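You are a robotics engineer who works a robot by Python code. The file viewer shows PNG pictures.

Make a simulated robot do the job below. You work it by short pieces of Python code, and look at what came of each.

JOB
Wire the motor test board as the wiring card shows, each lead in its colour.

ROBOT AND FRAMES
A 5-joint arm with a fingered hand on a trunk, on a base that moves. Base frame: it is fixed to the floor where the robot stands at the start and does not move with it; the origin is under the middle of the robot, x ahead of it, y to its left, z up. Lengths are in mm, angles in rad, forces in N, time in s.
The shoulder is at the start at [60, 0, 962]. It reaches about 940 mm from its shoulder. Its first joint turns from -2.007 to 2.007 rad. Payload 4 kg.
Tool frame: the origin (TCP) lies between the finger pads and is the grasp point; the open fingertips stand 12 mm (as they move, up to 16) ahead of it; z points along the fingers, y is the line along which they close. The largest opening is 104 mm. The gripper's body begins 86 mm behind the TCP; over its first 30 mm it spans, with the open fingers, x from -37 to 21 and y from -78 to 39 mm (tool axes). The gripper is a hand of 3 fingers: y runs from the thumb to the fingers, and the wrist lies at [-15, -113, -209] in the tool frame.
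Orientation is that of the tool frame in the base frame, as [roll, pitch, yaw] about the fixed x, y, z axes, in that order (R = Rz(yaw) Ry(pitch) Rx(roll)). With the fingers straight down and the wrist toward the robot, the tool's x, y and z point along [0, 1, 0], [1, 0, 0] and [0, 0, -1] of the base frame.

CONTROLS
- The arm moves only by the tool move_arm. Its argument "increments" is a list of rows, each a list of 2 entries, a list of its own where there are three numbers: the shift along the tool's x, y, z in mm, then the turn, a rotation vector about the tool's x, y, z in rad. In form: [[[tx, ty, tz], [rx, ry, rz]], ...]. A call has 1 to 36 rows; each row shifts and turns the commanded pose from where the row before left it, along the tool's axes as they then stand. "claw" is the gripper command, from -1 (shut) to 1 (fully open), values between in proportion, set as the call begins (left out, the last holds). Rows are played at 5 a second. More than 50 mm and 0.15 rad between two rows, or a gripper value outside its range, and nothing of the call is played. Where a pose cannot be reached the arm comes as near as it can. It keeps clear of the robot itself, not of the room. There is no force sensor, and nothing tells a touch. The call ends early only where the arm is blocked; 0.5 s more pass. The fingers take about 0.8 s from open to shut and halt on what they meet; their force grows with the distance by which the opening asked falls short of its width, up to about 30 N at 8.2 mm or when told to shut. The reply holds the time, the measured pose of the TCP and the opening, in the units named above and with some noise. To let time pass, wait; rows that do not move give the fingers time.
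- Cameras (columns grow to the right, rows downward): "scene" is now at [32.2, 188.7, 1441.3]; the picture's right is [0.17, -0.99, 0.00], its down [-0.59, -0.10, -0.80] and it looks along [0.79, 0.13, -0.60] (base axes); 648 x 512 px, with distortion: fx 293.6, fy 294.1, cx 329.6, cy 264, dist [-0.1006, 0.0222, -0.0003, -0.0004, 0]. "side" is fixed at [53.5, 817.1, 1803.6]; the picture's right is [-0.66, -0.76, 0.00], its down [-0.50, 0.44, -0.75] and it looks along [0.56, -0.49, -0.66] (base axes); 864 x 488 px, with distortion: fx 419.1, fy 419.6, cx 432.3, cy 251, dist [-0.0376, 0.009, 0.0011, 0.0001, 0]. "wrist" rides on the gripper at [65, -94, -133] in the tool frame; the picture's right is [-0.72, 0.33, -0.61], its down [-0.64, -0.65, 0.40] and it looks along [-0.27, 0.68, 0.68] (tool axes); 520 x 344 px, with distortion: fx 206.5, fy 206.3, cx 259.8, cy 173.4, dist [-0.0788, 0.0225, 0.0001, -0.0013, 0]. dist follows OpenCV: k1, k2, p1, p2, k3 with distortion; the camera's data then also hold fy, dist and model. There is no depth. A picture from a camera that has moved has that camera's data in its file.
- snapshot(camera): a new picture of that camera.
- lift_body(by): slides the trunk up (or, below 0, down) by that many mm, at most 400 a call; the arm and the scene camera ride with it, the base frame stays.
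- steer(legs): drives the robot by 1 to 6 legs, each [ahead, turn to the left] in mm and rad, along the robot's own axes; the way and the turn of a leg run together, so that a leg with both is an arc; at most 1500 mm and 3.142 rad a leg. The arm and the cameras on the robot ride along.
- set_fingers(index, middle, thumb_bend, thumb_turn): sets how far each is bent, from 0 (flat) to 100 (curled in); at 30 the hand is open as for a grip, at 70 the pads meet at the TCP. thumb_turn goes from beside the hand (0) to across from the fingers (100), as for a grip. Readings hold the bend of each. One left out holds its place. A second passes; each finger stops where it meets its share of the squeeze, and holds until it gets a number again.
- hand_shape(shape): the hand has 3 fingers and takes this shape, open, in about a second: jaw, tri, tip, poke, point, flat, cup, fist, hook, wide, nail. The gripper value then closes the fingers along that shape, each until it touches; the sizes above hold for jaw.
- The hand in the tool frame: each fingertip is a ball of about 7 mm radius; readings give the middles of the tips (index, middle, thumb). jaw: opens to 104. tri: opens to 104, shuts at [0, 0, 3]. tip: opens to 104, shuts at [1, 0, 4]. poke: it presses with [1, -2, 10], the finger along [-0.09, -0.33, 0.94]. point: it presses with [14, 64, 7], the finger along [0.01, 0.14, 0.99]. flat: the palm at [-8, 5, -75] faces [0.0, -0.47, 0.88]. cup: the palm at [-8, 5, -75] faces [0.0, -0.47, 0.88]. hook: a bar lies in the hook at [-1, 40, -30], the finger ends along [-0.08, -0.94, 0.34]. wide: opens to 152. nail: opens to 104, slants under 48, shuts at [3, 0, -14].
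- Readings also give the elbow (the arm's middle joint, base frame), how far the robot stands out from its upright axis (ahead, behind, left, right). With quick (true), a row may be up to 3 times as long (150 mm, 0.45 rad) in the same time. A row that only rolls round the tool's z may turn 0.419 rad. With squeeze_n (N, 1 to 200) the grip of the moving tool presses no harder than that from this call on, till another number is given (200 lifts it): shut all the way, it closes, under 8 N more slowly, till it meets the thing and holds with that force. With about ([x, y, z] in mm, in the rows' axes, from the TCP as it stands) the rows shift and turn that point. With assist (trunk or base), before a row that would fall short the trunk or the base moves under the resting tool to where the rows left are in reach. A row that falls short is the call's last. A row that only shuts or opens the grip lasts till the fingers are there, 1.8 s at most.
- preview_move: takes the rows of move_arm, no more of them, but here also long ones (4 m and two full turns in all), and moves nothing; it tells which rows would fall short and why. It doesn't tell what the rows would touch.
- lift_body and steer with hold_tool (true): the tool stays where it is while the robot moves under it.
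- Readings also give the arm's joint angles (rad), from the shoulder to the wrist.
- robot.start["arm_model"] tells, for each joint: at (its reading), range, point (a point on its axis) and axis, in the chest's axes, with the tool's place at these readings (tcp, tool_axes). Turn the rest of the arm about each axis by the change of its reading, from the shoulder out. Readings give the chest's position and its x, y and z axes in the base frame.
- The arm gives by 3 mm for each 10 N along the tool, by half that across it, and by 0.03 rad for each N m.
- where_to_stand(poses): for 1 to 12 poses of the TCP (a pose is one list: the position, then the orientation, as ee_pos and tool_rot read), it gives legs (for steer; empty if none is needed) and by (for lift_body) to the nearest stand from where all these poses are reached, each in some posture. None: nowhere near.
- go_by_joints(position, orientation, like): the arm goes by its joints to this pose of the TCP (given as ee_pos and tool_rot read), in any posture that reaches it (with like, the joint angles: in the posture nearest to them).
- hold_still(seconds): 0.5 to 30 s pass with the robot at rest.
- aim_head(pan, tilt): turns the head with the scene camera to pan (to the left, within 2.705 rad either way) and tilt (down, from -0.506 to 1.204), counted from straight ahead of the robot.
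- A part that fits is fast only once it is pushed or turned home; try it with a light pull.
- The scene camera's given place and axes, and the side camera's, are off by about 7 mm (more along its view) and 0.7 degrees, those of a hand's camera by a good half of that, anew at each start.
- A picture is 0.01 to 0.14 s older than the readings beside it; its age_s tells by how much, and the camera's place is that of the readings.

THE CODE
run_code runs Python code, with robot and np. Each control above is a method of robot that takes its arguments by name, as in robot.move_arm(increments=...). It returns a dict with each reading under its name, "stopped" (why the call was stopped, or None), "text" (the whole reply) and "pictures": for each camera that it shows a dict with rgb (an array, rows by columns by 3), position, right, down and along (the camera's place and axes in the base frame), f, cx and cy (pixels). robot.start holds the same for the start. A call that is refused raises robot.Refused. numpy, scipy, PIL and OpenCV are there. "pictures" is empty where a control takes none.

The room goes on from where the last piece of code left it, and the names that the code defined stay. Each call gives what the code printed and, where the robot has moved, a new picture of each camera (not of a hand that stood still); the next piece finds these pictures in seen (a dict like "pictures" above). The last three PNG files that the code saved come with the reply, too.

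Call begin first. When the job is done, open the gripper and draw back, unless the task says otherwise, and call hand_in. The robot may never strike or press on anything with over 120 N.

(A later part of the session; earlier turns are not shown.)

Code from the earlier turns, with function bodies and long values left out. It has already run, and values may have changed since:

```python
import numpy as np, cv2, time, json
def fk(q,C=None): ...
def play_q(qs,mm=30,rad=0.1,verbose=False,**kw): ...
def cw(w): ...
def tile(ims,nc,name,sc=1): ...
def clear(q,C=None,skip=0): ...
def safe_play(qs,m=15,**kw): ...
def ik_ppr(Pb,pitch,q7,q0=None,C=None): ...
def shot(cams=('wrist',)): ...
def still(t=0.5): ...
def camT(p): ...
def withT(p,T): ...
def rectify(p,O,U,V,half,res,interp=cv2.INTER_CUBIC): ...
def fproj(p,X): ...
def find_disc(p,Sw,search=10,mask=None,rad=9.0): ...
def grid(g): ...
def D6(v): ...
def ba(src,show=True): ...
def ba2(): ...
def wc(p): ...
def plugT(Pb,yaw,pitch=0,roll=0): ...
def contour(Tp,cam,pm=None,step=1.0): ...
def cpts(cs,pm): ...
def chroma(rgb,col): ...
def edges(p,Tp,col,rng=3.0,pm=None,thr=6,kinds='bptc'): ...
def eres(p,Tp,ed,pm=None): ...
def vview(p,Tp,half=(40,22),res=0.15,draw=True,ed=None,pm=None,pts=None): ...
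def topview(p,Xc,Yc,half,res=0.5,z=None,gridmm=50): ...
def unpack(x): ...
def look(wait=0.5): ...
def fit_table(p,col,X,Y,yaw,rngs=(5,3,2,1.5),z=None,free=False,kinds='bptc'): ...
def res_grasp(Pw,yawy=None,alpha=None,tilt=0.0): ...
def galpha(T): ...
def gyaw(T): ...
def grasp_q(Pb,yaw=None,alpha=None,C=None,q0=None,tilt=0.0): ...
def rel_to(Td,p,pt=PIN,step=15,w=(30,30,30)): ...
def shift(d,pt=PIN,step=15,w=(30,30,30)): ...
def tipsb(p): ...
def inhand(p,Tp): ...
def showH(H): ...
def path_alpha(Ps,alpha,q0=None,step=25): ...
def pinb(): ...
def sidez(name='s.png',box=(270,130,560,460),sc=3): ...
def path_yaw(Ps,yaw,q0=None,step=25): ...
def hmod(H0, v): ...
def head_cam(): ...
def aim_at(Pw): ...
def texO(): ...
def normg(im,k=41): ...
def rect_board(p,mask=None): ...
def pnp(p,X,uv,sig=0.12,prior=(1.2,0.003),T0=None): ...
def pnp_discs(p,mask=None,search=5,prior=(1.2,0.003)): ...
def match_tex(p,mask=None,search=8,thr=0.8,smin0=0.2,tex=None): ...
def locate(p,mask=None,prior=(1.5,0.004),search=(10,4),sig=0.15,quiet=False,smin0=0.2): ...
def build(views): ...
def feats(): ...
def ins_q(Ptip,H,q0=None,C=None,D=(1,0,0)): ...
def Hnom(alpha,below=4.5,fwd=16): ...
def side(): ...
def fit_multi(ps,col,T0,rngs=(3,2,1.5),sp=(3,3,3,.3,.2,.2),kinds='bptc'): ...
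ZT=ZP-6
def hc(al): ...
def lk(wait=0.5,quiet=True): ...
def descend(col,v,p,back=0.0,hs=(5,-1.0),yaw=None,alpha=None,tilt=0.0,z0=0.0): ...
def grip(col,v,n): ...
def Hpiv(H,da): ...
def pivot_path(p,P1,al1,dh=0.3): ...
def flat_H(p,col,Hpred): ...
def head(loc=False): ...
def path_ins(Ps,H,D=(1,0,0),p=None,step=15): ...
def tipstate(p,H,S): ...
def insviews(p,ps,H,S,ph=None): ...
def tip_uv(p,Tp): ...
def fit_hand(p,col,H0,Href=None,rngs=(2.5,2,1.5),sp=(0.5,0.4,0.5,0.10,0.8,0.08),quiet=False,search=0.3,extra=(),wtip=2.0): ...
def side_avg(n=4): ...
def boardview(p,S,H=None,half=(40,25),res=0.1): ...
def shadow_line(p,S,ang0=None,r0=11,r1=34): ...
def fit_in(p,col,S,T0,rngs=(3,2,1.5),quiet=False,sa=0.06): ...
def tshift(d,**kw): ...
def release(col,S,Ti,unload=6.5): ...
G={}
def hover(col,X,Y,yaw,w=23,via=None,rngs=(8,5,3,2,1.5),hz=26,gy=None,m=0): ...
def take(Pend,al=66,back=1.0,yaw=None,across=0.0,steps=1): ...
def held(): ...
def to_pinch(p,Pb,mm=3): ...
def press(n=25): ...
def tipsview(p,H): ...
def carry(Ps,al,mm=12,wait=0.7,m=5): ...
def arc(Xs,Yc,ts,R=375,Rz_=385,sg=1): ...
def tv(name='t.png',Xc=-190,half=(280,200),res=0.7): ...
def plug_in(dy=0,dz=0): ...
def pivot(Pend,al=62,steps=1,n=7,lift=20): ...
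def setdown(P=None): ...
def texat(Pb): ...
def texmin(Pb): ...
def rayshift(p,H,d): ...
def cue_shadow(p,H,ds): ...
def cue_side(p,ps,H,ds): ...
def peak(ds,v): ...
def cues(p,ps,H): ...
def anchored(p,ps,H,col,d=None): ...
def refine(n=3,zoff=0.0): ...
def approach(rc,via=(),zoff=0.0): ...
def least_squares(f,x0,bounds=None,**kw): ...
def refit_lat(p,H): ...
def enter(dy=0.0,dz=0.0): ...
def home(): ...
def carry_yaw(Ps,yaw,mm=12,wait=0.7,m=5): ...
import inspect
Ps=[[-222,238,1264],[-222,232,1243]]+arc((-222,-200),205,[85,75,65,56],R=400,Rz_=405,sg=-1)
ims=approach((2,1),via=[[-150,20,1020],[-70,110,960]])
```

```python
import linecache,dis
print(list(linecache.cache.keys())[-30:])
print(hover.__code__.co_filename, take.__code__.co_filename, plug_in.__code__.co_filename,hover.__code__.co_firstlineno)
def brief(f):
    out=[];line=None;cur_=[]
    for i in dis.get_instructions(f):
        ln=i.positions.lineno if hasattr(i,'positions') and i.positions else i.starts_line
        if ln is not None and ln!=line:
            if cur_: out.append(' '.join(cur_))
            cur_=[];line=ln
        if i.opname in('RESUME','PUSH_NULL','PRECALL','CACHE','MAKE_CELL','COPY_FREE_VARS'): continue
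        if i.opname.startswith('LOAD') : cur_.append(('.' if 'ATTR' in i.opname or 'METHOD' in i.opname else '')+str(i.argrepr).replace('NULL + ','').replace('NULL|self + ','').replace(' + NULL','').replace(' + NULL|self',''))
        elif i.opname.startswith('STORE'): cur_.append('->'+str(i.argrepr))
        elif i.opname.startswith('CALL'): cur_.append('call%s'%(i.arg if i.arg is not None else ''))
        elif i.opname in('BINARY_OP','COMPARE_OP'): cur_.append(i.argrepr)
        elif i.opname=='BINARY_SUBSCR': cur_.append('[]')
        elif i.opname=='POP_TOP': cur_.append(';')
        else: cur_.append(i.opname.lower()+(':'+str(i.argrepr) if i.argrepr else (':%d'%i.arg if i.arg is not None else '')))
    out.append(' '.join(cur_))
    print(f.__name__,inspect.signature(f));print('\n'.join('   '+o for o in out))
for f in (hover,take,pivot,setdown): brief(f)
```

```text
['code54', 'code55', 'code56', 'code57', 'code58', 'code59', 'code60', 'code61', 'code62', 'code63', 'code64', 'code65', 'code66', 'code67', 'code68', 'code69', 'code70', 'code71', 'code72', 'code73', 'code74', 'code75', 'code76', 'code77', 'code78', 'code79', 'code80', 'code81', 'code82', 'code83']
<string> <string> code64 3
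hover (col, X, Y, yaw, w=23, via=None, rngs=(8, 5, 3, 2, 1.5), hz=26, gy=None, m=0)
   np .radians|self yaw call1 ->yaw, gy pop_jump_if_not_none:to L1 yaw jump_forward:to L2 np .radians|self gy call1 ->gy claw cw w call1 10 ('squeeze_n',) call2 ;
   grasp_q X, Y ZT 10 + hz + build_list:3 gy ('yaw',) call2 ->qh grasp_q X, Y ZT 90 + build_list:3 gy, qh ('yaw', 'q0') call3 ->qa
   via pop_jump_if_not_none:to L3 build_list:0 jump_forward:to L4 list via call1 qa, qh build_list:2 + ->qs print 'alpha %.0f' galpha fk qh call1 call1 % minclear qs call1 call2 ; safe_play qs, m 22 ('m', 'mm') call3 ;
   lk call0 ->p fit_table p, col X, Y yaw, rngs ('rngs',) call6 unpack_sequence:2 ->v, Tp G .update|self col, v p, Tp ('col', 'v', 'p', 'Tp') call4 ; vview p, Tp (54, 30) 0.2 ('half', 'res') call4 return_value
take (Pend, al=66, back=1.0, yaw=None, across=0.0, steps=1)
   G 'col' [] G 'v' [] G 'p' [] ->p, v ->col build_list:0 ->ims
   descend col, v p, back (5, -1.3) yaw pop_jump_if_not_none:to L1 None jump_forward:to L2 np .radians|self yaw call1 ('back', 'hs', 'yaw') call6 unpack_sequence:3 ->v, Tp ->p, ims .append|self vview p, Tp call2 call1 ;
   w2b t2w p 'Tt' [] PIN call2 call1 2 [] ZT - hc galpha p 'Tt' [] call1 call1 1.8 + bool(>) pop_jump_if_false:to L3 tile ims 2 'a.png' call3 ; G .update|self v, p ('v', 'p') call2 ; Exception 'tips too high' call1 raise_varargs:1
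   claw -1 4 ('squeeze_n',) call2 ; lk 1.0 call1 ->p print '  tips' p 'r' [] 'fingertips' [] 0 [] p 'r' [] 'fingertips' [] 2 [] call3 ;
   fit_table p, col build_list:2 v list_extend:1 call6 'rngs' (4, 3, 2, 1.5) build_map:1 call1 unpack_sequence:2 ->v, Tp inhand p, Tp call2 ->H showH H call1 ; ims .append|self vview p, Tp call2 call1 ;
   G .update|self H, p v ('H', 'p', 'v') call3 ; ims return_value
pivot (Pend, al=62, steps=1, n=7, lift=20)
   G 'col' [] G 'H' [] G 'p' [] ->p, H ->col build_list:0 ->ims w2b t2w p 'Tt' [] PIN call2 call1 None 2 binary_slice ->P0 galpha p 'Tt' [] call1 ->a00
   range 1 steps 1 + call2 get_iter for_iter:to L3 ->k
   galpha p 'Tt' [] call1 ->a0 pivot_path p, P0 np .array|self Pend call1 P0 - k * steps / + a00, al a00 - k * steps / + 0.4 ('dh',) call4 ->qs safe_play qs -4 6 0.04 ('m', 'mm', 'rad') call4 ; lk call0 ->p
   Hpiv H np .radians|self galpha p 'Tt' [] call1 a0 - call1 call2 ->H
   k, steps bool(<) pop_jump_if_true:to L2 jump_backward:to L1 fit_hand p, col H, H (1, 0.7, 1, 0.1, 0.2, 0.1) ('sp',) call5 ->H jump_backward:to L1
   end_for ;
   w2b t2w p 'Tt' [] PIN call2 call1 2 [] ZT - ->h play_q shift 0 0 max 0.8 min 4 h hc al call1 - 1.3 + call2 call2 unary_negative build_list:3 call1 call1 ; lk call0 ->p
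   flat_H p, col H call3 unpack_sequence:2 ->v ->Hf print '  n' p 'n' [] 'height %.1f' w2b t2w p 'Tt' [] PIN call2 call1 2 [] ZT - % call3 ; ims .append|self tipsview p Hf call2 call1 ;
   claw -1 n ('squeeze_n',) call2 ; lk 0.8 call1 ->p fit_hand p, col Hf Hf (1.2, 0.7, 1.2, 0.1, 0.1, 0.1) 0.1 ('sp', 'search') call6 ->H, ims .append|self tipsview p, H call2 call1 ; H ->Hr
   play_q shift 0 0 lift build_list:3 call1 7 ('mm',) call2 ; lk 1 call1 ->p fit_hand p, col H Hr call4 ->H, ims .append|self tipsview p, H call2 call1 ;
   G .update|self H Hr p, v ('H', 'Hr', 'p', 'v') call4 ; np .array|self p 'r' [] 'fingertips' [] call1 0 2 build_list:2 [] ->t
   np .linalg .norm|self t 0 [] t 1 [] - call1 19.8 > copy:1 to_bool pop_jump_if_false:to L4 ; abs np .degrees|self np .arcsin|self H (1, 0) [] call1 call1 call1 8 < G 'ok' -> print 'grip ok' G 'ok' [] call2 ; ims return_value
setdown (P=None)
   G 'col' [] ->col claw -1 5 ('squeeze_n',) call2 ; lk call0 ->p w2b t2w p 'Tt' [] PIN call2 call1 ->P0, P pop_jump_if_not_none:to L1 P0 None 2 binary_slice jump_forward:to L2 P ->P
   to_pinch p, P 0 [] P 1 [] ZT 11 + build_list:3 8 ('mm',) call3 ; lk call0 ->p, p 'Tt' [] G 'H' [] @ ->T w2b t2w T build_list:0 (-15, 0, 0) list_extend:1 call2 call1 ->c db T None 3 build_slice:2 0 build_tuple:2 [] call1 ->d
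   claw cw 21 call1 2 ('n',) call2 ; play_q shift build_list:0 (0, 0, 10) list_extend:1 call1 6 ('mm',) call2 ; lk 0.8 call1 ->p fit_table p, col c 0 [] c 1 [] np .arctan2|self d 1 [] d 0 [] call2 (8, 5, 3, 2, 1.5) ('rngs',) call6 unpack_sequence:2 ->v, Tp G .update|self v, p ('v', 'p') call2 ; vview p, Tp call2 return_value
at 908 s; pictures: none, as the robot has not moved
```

```python
import re
def lastdef(n):
    best=None
    for k,v in linecache.cache.items():
        if not k.startswith('code'): continue
        L=v[2]
        for i,l in enumerate(L):
            if l.startswith('def '+n+'('):
                j=i+1
                while j<len(L) and (L[j].startswith((' ','\t')) or not L[j].strip()): j+=1
                best=(k,''.join(x if x.endswith('\n') else x+'\n' for x in L[i:j]))
    return best
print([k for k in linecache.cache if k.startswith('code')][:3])
for n in ['descend','grasp_q','path_alpha','path_yaw','path_ins','carry','approach','enter','home','press','minclear','safe_play','play_q','shift','to_pinch','drive_to','pivot_path','hc','galpha','arc','refine','fit_table','lk']:
    b=lastdef(n)
    print('#',n,b[0] if b else None, globals()[n].__code__.co_filename)
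    if b: print(b[1])
```

```text
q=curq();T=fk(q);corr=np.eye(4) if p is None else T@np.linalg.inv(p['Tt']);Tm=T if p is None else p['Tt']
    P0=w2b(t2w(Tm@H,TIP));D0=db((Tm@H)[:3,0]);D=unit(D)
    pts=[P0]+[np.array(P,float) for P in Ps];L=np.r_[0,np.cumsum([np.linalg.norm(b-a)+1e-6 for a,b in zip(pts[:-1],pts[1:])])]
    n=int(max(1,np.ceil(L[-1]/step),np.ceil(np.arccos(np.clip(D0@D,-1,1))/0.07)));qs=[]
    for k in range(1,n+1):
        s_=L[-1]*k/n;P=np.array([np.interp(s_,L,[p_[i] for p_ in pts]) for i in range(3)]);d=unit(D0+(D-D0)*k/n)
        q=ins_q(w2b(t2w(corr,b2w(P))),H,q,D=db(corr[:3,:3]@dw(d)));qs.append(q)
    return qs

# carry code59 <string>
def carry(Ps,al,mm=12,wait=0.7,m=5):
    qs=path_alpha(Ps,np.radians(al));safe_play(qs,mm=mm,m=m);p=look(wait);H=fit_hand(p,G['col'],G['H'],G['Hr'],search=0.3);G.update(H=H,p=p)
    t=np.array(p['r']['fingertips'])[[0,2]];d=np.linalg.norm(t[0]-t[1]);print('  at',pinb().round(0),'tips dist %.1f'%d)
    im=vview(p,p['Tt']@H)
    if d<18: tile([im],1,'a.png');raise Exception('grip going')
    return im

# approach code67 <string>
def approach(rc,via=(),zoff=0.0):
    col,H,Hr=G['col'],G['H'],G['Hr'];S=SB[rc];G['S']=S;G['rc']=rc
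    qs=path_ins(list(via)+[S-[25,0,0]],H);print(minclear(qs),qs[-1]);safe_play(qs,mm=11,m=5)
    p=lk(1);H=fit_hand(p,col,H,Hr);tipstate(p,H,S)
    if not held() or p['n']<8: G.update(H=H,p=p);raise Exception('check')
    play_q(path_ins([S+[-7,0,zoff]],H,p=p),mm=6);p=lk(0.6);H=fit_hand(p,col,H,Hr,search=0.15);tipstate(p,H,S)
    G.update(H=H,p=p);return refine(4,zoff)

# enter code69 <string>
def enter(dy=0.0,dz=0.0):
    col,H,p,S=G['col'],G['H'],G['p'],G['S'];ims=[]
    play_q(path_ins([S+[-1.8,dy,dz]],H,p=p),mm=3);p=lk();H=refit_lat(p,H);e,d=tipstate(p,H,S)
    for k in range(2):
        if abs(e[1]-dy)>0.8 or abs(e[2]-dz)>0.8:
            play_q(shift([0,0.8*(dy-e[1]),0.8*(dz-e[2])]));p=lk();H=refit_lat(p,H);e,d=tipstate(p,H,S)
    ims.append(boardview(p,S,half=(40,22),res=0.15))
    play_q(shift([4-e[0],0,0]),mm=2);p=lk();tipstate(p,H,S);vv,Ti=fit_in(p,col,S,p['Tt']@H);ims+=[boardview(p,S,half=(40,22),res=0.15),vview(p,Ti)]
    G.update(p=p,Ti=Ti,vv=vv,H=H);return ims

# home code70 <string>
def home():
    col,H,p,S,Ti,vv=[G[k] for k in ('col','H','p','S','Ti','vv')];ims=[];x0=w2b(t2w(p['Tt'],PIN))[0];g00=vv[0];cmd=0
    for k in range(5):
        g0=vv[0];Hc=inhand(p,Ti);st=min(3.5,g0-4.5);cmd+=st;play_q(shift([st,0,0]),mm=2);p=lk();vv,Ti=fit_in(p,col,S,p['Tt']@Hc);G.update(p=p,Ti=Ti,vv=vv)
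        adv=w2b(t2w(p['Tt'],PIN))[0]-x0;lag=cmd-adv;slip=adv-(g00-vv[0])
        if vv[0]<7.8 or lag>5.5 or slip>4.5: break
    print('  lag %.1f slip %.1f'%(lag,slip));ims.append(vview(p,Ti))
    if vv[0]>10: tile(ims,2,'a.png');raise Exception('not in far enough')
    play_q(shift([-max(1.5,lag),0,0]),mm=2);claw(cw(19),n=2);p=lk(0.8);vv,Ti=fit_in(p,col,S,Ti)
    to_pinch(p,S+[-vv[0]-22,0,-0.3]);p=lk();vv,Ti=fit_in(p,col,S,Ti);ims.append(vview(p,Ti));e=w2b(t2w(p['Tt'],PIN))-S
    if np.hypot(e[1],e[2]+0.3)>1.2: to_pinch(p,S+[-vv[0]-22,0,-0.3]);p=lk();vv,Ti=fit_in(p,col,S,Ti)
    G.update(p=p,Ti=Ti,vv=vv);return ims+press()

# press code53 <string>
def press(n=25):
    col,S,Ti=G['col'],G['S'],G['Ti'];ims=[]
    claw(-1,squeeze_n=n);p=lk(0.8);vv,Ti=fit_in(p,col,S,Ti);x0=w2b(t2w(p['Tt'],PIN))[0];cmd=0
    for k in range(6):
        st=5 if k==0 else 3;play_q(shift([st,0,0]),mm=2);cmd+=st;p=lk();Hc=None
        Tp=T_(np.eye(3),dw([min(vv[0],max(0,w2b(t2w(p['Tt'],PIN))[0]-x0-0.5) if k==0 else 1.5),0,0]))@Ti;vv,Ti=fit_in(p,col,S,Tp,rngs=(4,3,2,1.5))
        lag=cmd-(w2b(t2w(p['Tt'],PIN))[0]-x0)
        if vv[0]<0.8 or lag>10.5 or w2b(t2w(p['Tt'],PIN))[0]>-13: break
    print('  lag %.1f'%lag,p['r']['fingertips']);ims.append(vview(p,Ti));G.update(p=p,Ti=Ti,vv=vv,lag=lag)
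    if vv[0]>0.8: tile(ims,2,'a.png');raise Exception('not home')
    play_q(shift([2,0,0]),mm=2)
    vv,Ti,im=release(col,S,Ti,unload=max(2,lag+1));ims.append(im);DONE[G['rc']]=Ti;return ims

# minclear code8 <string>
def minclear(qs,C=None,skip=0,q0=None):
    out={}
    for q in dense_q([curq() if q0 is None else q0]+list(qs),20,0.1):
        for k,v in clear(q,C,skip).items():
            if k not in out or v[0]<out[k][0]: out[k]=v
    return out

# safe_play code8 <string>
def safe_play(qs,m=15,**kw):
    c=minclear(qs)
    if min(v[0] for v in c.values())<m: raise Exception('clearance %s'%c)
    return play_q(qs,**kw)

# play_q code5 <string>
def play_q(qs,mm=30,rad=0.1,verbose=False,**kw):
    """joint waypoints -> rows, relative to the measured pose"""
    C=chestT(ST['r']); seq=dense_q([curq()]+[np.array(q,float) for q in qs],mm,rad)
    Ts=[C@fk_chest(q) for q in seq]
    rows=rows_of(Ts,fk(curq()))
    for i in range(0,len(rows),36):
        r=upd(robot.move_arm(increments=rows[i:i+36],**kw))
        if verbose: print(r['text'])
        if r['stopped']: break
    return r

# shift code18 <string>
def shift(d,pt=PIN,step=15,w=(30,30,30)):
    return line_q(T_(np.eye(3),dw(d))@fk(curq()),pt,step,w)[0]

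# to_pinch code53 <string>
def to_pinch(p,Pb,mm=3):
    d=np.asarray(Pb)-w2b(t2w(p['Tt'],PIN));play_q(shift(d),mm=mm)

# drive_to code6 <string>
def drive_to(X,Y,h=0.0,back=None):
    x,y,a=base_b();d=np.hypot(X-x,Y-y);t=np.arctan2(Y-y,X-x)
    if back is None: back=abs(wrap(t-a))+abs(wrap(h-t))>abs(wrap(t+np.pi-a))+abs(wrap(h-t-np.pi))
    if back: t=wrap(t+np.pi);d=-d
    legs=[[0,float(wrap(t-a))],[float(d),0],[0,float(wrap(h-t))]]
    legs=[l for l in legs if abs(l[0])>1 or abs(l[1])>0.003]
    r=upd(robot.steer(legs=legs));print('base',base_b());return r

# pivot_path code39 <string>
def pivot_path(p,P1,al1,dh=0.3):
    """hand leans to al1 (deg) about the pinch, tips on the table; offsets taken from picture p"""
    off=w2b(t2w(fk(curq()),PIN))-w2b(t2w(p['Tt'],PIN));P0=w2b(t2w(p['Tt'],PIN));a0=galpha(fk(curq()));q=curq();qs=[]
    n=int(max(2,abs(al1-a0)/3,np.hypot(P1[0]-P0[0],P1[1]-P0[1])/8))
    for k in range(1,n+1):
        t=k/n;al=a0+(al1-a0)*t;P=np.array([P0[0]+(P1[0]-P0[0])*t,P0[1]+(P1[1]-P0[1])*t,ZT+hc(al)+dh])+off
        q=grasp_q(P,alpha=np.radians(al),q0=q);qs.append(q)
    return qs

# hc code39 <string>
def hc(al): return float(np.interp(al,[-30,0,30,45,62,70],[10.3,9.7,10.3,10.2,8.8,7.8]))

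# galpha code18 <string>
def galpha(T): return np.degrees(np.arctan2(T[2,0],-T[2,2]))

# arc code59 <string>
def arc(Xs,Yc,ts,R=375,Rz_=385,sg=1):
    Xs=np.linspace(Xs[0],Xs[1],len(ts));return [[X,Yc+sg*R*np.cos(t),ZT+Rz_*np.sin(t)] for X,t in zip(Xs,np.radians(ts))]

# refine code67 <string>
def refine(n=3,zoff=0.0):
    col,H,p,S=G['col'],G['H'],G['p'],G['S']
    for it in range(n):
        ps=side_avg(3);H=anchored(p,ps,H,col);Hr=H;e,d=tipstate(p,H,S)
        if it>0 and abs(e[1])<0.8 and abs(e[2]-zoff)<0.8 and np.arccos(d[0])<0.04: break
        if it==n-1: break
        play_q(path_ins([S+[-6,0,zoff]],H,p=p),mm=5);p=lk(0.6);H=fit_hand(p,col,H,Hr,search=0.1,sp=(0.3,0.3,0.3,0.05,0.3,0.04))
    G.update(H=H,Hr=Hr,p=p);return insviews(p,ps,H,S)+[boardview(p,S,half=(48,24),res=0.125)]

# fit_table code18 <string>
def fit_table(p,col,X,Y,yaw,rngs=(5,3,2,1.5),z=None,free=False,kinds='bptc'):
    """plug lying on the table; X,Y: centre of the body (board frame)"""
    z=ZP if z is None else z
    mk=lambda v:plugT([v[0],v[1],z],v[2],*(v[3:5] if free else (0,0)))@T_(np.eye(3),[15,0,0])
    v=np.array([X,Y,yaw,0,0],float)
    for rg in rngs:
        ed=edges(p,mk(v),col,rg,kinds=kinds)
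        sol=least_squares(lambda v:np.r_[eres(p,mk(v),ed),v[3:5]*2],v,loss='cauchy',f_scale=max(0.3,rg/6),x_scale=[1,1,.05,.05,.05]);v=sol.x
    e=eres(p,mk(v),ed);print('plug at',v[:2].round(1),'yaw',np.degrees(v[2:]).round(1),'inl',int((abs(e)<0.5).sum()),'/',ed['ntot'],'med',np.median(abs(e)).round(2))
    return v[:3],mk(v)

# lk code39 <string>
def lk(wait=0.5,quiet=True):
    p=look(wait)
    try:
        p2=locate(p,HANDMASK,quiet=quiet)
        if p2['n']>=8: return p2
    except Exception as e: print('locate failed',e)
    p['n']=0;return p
at 908 s; pictures: none, as the robot has not moved
```

```python
for n in ['descend','grasp_q','path_alpha','path_yaw','hover','take','release','ins_q','clear']:
    b=lastdef(n)
    print('#',n,b[0] if b else None)
    if b: print(b[1])
```

```text
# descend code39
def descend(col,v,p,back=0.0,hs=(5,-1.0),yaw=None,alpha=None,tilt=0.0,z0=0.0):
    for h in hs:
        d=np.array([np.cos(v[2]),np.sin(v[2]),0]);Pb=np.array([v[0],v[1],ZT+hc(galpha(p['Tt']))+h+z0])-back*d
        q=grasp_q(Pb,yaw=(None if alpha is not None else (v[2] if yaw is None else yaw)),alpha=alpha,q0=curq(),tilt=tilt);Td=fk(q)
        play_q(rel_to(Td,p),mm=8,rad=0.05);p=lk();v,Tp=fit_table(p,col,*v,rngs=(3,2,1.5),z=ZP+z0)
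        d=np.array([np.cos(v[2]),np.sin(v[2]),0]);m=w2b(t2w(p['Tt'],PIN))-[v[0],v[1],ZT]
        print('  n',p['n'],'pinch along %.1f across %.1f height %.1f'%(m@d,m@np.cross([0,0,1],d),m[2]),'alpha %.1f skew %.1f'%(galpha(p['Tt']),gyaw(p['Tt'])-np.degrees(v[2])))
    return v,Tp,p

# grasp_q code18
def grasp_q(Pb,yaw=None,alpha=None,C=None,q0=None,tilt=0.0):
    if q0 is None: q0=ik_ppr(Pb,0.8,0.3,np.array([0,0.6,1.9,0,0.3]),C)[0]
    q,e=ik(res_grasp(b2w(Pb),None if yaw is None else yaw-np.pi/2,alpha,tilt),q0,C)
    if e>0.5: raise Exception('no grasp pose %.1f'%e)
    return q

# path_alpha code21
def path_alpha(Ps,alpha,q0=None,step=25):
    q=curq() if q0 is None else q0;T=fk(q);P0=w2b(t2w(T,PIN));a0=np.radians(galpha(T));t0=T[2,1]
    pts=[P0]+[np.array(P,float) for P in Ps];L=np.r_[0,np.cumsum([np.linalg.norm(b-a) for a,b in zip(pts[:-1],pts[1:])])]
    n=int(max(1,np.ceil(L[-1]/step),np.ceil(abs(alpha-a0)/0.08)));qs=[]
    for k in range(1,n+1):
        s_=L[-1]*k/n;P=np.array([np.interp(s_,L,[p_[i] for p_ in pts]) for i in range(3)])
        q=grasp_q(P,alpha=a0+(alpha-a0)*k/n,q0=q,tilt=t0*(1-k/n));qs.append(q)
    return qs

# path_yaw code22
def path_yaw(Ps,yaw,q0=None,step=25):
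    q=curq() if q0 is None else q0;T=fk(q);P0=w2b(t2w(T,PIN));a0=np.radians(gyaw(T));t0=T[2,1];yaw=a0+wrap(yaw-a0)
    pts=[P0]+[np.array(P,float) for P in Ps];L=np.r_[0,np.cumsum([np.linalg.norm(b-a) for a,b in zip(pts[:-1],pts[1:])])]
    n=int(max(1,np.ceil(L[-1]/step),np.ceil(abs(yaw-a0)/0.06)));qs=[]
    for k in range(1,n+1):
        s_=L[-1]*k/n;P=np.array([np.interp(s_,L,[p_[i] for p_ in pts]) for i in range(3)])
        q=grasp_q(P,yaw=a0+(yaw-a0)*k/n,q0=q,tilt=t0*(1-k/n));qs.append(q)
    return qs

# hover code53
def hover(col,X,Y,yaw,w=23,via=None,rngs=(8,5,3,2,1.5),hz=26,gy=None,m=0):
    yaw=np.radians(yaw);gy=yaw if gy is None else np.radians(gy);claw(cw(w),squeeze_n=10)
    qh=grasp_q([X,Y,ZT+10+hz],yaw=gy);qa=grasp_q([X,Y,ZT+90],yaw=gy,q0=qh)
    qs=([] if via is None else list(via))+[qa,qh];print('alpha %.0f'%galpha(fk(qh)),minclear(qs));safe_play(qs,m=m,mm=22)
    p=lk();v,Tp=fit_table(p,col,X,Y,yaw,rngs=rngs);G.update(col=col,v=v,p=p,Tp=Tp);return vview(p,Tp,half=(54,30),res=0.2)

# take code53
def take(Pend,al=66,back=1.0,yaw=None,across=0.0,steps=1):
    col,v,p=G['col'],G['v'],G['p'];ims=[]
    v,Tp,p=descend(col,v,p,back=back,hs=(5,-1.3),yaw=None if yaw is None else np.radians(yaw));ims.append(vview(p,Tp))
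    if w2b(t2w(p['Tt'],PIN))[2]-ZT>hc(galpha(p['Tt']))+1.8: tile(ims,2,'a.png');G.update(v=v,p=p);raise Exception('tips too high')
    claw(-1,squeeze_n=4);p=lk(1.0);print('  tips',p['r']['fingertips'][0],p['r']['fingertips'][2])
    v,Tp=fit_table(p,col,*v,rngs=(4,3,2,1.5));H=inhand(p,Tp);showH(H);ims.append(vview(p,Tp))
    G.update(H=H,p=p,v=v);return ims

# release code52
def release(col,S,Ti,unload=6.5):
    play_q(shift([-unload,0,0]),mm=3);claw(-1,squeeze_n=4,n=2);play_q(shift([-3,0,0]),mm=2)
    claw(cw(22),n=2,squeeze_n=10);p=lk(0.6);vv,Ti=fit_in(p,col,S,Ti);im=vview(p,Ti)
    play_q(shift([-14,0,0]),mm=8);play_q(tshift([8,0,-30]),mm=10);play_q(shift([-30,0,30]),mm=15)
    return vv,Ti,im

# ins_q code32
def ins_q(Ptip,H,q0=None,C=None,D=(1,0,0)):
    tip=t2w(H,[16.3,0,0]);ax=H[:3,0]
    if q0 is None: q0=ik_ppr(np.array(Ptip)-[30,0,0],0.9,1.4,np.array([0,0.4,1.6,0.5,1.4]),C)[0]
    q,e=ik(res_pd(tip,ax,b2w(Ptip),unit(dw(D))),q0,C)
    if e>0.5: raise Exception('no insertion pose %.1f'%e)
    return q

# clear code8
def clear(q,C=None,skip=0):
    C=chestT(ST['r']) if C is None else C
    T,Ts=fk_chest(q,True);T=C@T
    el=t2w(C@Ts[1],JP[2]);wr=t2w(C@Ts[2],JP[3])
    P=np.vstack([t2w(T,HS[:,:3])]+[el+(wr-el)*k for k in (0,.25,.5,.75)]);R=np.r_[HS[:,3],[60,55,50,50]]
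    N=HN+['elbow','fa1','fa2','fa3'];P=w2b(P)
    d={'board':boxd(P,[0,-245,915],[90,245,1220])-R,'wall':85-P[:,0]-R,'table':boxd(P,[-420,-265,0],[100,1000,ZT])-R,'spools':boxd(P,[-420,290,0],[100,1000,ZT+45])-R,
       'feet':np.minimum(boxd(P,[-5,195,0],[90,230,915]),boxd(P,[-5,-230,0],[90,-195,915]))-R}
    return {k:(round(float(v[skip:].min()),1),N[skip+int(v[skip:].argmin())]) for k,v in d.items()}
at 908 s; pictures: none, as the robot has not moved
```

```python
play_q(shift([-20,0,40]))
for al in [-30,-15,0,15,30,40,50,60,66]:
    try:
        q=grasp_q([-270,90,ZT+10],alpha=np.radians(al));T=fk(q)
        print(al,'yaw %.1f'%gyaw(T),q.round(2),clear(q)['table'])
    except Exception as e: print(al,e)
tv('t.png',Xc=-250,half=(150,100),res=0.35)
```

```text
-30 yaw 133.0 [-0.12  0.82  2.11 -0.59 -0.76] (1.8, 'idx')
-15 yaw 116.9 [-0.1   0.8   2.04 -0.39 -0.42] (1.8, 'idx')
0 yaw 96.1 [-0.07  0.8   2.02 -0.32  0.  ] (1.8, 'idx')
15 yaw 75.7 [-0.04  0.81  2.07 -0.42  0.42] (1.8, 'idx')
30 yaw 60.3 [-0.03  0.85  2.14 -0.66  0.76] (1.8, 'idx')
40 yaw 53.1 [-0.02  0.91  2.18 -0.86  0.95] (1.8, 'idx')
50 yaw 48.0 [-0.02  0.99  2.19 -1.07  1.1 ] (1.9, 'idx')
60 yaw 44.5 [-0.02  1.09  2.18 -1.29  1.24] (1.9, 'idx')
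66 yaw 43.0 [-0.02  1.16  2.15 -1.41  1.31] (1.9, 'idx')
at 909 s; pictures: scene, wrist, side, t.png
```

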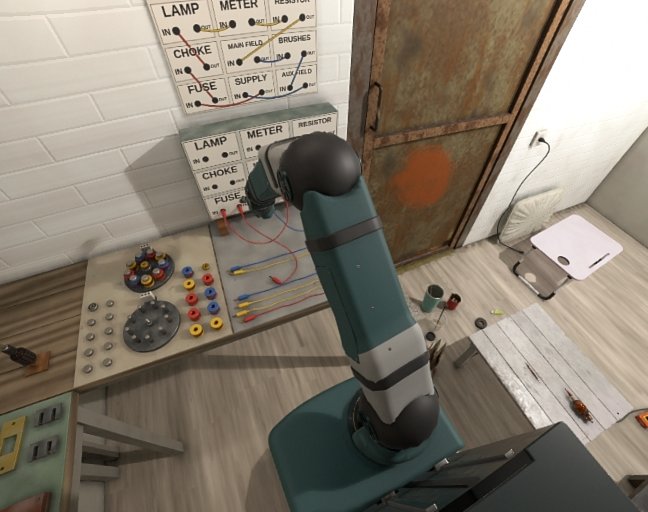

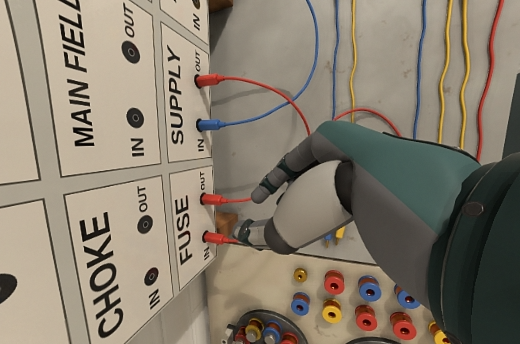

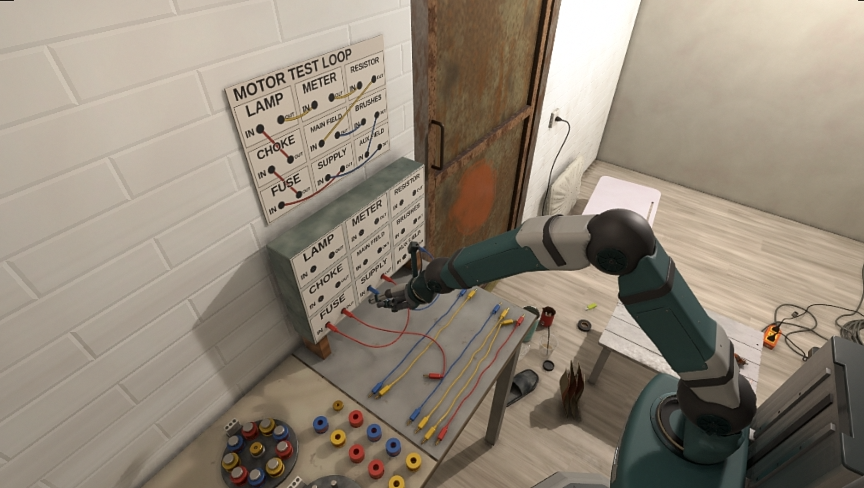

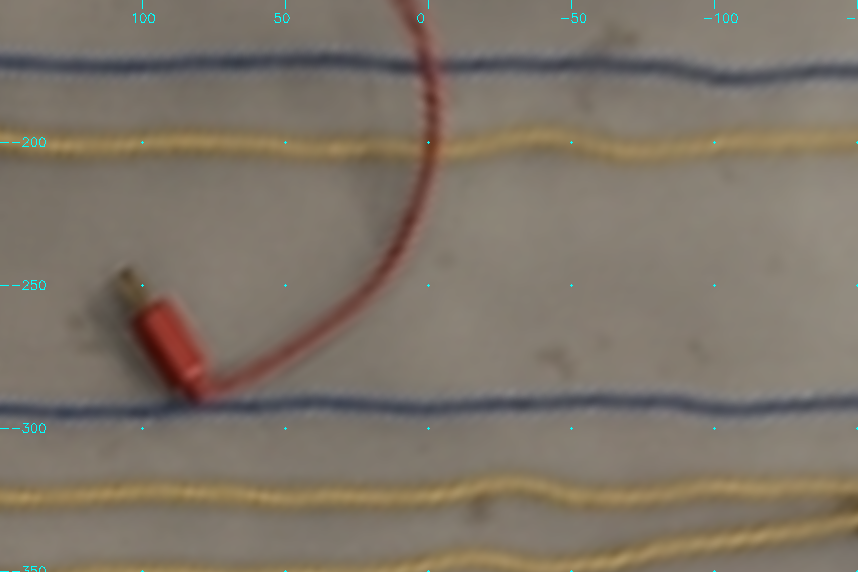

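```python
im=hover('red',-270,91,32,w=22,gy=50,via=[grasp_q([-200,110,1000],alpha=0.8)])
tile([im],1,'a.png')
```

```text
alpha 46 {'board': (101.0, 'idx'), 'wall': (186.0, 'idx'), 'table': (27.9, 'idx'), 'spools': (170.2, 'th'), 'feet': (166.1, 'idx')}
plug at [-270.1   89.2] yaw [35.3  0.   0. ] inl 42 / 101 med 0.09
at 915 s; pictures: scene, wrist, side, a.png
```

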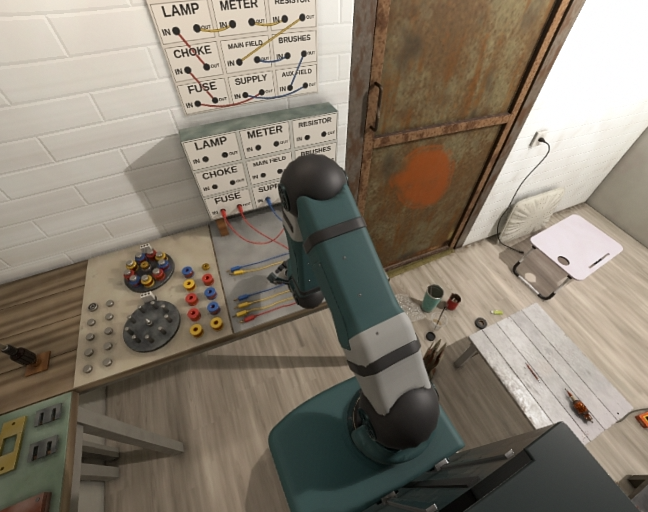

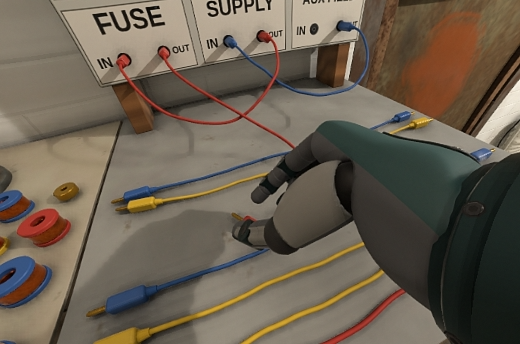

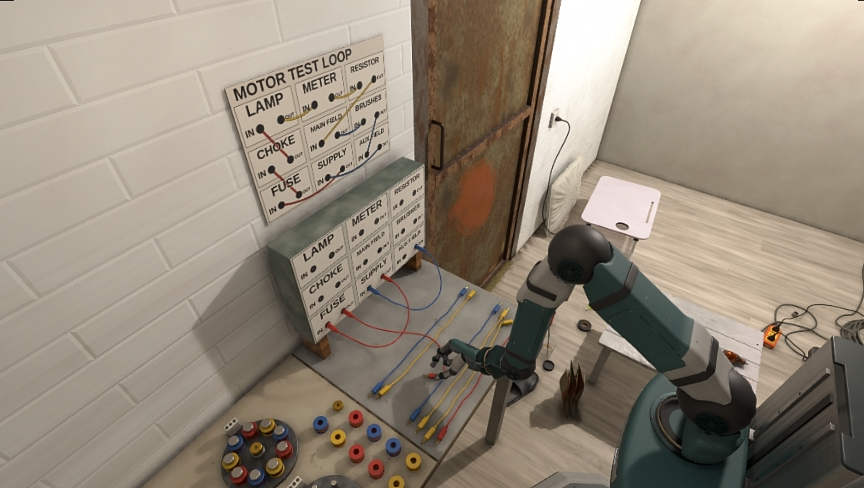

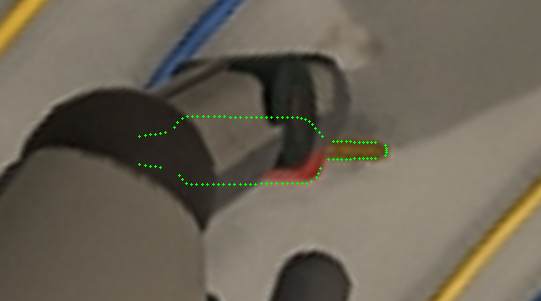

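```python
ims=take(None,back=0.5,yaw=50); tile(ims,2,'a.png')
```

```text
plug at [-270.1   90.2] yaw [32.9  0.   0. ] inl 67 / 98 med 0.07
  n 11 pinch along -2.1 across -0.7 height 15.7 alpha 45.3 skew 17.0
plug at [-269.7   90.4] yaw [32.8  0.   0. ] inl 69 / 99 med 0.08
  n 9 pinch along -0.1 across -0.3 height 10.1 alpha 45.7 skew 16.9
  tips [0.8, 12.3, 4.1] [1.1, -12.1, 2.8]
plug at [-268.9   90.2] yaw [40.3  0.   0. ] inl 60 / 100 med 0.08
  in hand: centre [-1.9  0.9  6.5] tip [19.7  6.1 28.6] alpha 45.7 skew 9.5 roll -0.1
at 920 s; pictures: scene, wrist, side, a.png
```

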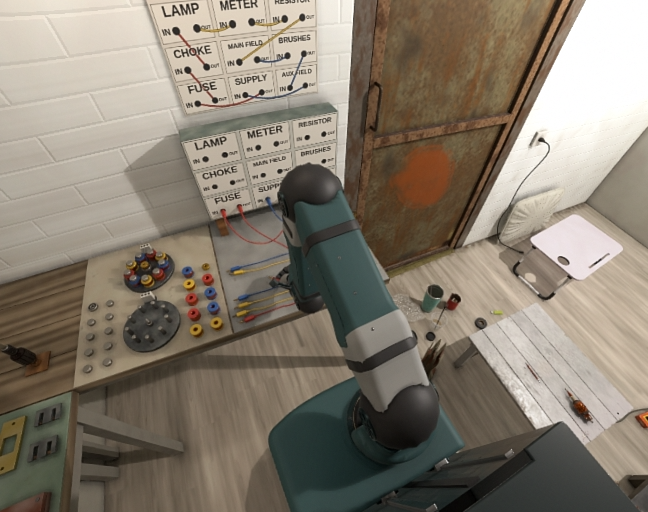

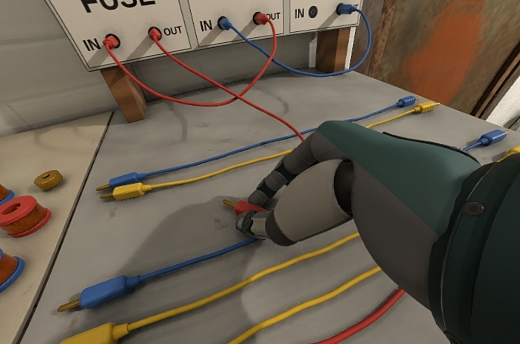

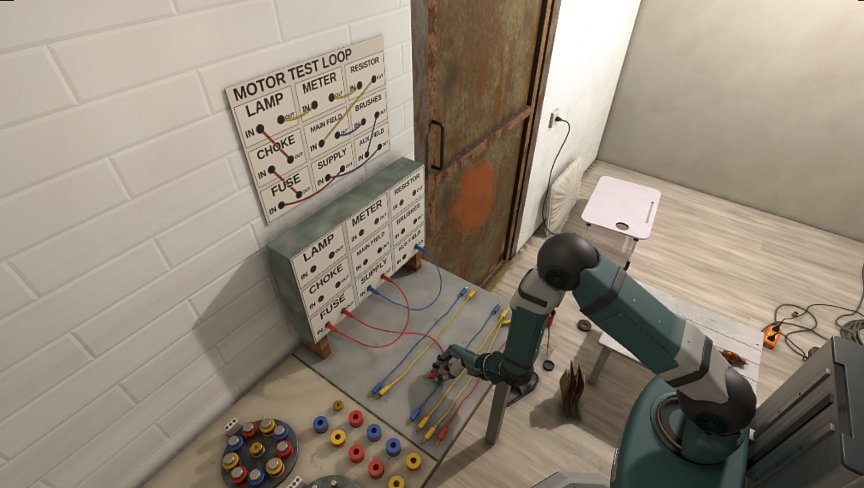

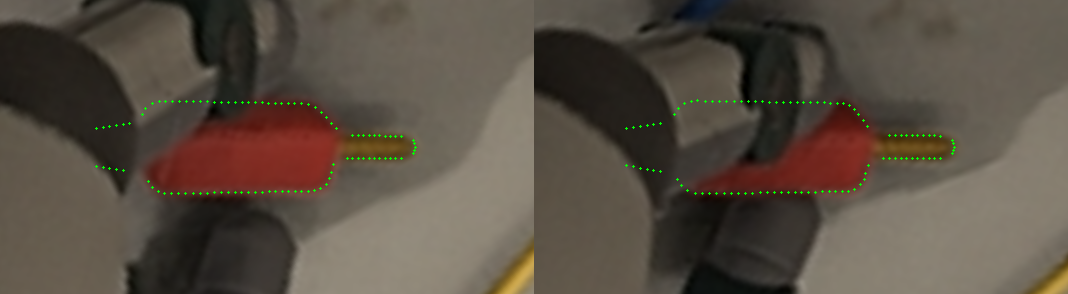

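```python
p=G['p'];a0=galpha(p['Tt'])
qs=pivot_path(p,(-248,115),15,dh=0.6);safe_play(qs,m=-4,mm=6,rad=0.04)
p=lk();G['H']=Hpiv(G['H'],np.radians(galpha(p['Tt'])-a0))
im=setdown();tile([im],1,'a.png')
```

```text
plug at [-250.6  116.8] yaw [80.7  0.   0. ] inl 60 / 108 med 0.06
at 930 s; pictures: scene, wrist, side, a.png
```

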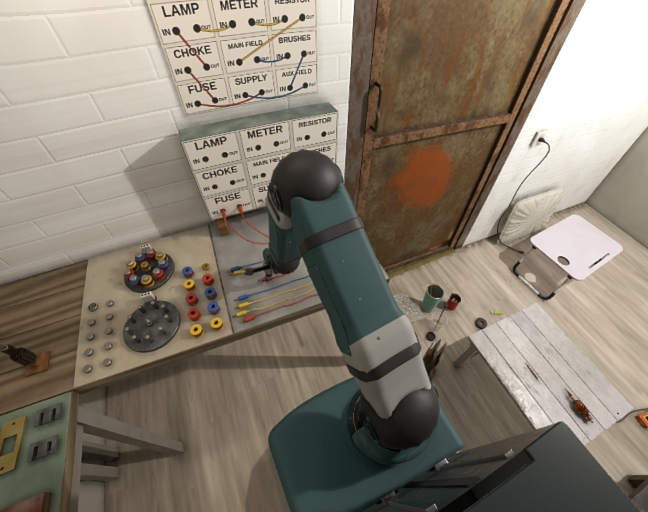

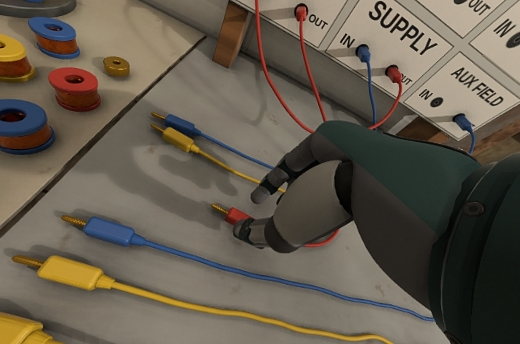

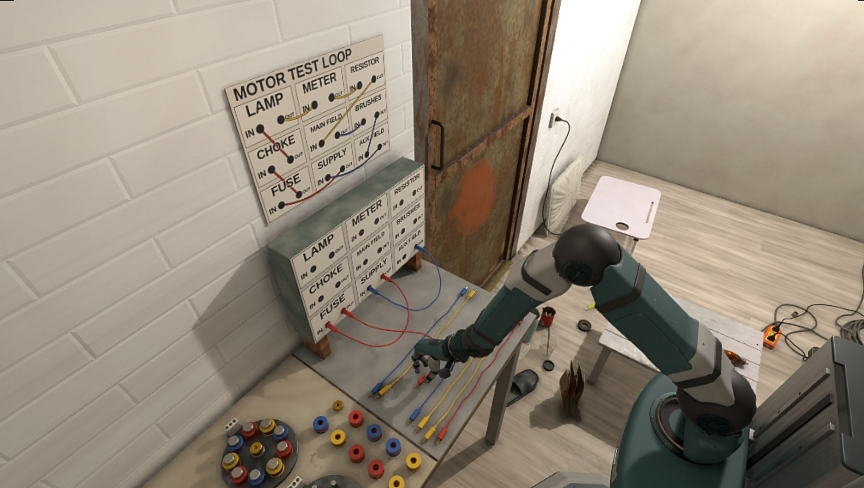

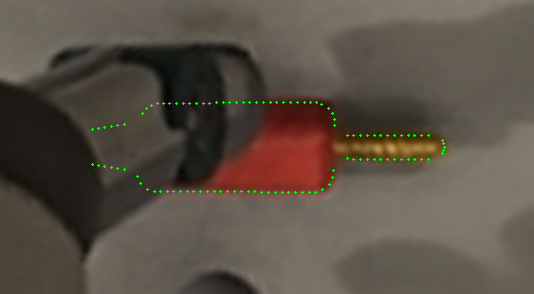

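```python
ims=take(None,back=1); ims+=pivot((-243,130)); tile(ims,3,'a.png')
```

```text
plug at [-250.8  116.8] yaw [80.5  0.   0. ] inl 78 / 108 med 0.07
  n 19 pinch along -1.3 across 1.2 height 14.8 alpha 13.0 skew -0.1
plug at [-250.9  116.7] yaw [80.5  0.   0. ] inl 79 / 109 med 0.09
  n 20 pinch along -1.4 across -0.5 height 10.0 alpha 13.0 skew 0.0
  tips [1.0, 11.6, 3.5] [0.2, -12.6, 4.2]
plug at [-250.8  117.1] yaw [81.9  0.   0. ] inl 69 / 109 med 0.09
  in hand: centre [ 1.5 -0.1  7.9] tip [32.  -0.9 15. ] alpha 13.0 skew -1.4 roll 0.1
plug at [-241.1  133.8] yaw [50.  0.  0.] inl 59 / 84 med 0.04
  in hand: centre [ 0.4 -0.6  7.4] tip [15.  -1.8 35.1] alpha 62.1 skew -2.2 roll 0.3
  n 17 height 8.1
  tips in plug frame: index [-18.3 -10.2   1.9] thumb [-19.   11.9   2.7] dist 22.2 bend [66.0, 97.0, 67.0, 100.0]
  fit 60/85  in hand: centre [ 0.3 -0.6  6.8] tip [15.6 -2.  34.1] alpha 60.7 skew -2.5 roll 2.5
  tips in plug frame: index [-17.7 -10.1   2.2] thumb [-17.3  12.3   1.4] dist 22.4 bend [67.0, 100.0, 67.0, 100.0]
  fit 50/87  in hand: centre [-0.  -1.   6.8] tip [17.1 -4.3 32.8] alpha 56.7 skew -6.1 roll 3.2
  tips in plug frame: index [-18.3 -11.5   2.9] thumb [-16.8  12.4   1. ] dist 23.9 bend [67.0, 98.0, 67.0, 100.0]
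grip ok True
at 947 s; pictures: scene, wrist, side, a.png
```

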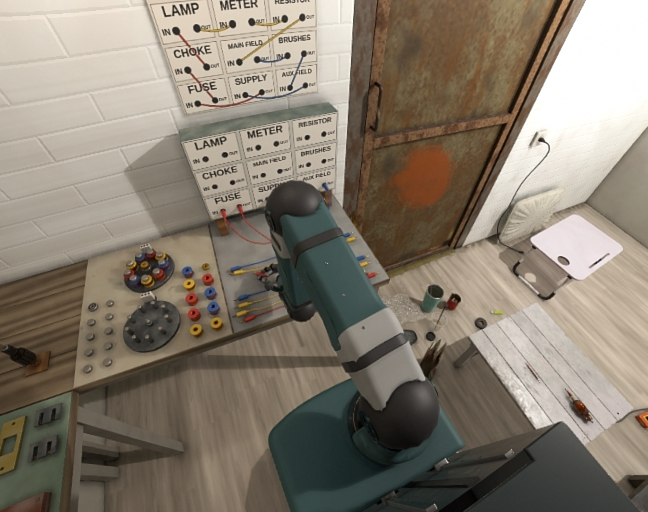

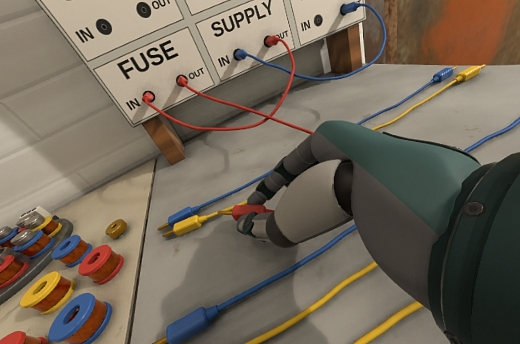

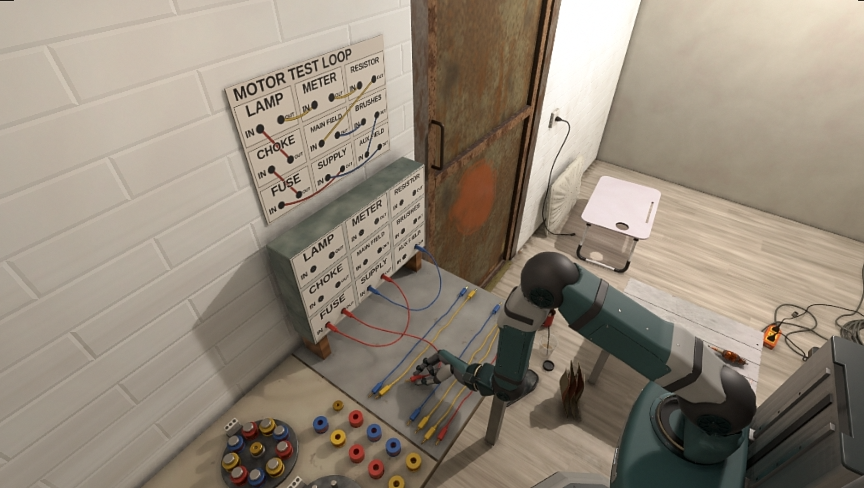

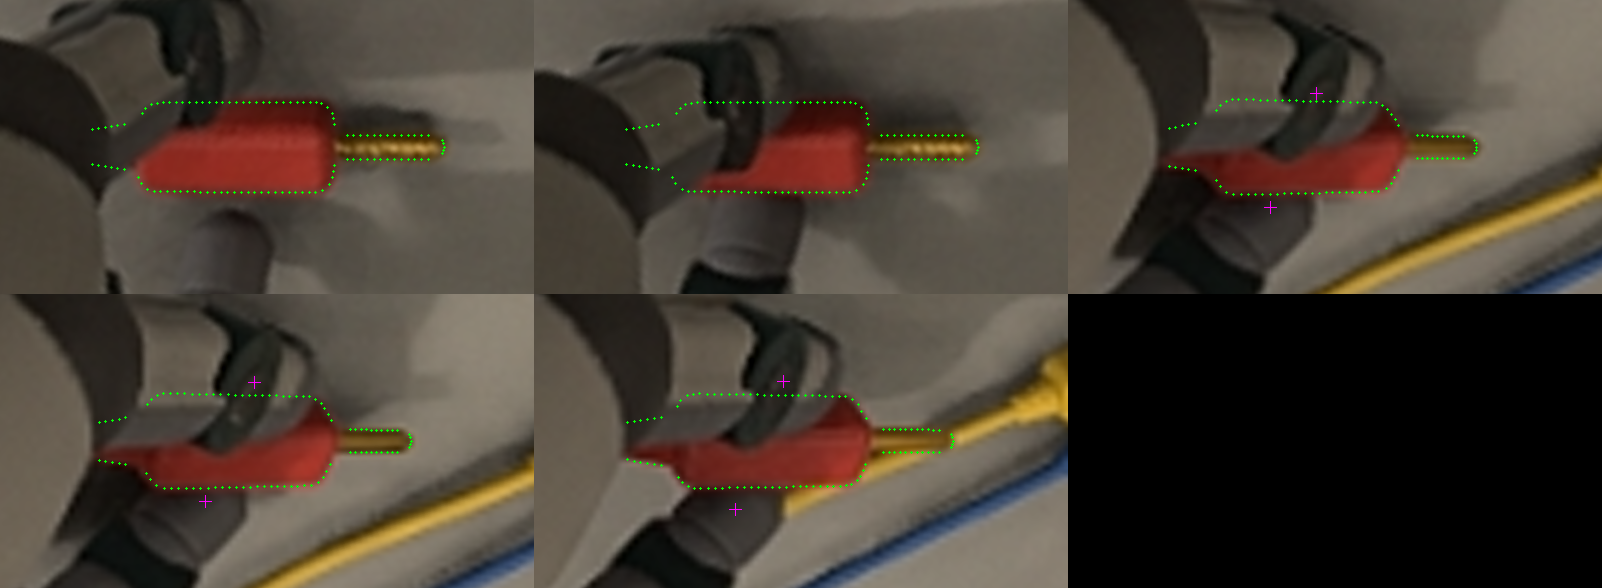

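```python
r=carry([[-225,150,930]],70,mm=10)
ims=approach((1,0),via=[[-130,195,1020],[-70,192,1046]])
tile(ims,3,'a.png')
```

```text
fit 64/89  in hand: centre [ 0.3 -0.7  6.8] tip [17.4 -1.9 33.1] alpha 57.0 skew -2.1 roll 3.9
  at [-225.  152.  930.] tips dist 22.7
{'board': (50.9, 'th'), 'wall': (135.9, 'th'), 'table': (102.9, 'mpip'), 'spools': (129.3, 'th'), 'feet': (126.5, 'dip')} [-0.179  0.762  1.448  0.207  2.636]
  fit 64/88  in hand: centre [ 0.1 -0.6  6.6] tip [17.5 -2.1 32.5] alpha 56.0 skew -2.7 roll 2.8
  tip rel socket [-28.15   0.94  -0.64] yaw -0.3 pitch 0.9 n 39 pinch [-61.8  -1.1  -0.7]
  fit 61/86  in hand: centre [ 0.1 -0.6  6.7] tip [17.  -1.4 33.1] alpha 57.4 skew -1.4 roll 3.0
  tip rel socket [-5.99 -0.68 -2.14] yaw 0.4 pitch -1.9 n 40 pinch [-39.8  -3.1  -0.6]
  cues toward camera: shadow -0.1 (0.19)  side chroma 1.0 (16)  side blue 1.2 (60)
  fit 63/87  in hand: centre [ 0.  -0.6  6.5] tip [17.1 -1.5 32.7] alpha 57.0 skew -1.7 roll 3.5
  tip rel socket [-6.18 -0.83 -1.86] yaw 0.1 pitch -1.4 n 40 pinch [-39.8  -3.1  -0.6]
  fit 64/88  in hand: centre [ 0.  -0.6  6.5] tip [17.  -1.5 32.7] alpha 57.0 skew -1.7 roll 3.6
  cues toward camera: shadow -0.4 (0.20)  side chroma 1.0 (17)  side blue 0.9 (63)
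  fit 64/88  in hand: centre [ 0.  -0.6  6.4] tip [17.  -1.6 32.7] alpha 57.0 skew -1.8 roll 3.9
  tip rel socket [-5.6   0.21  0.37] yaw 0.1 pitch -0.1 n 33 pinch [-39.1  -2.    0.8]
at 961 s; pictures: scene, wrist, side
```

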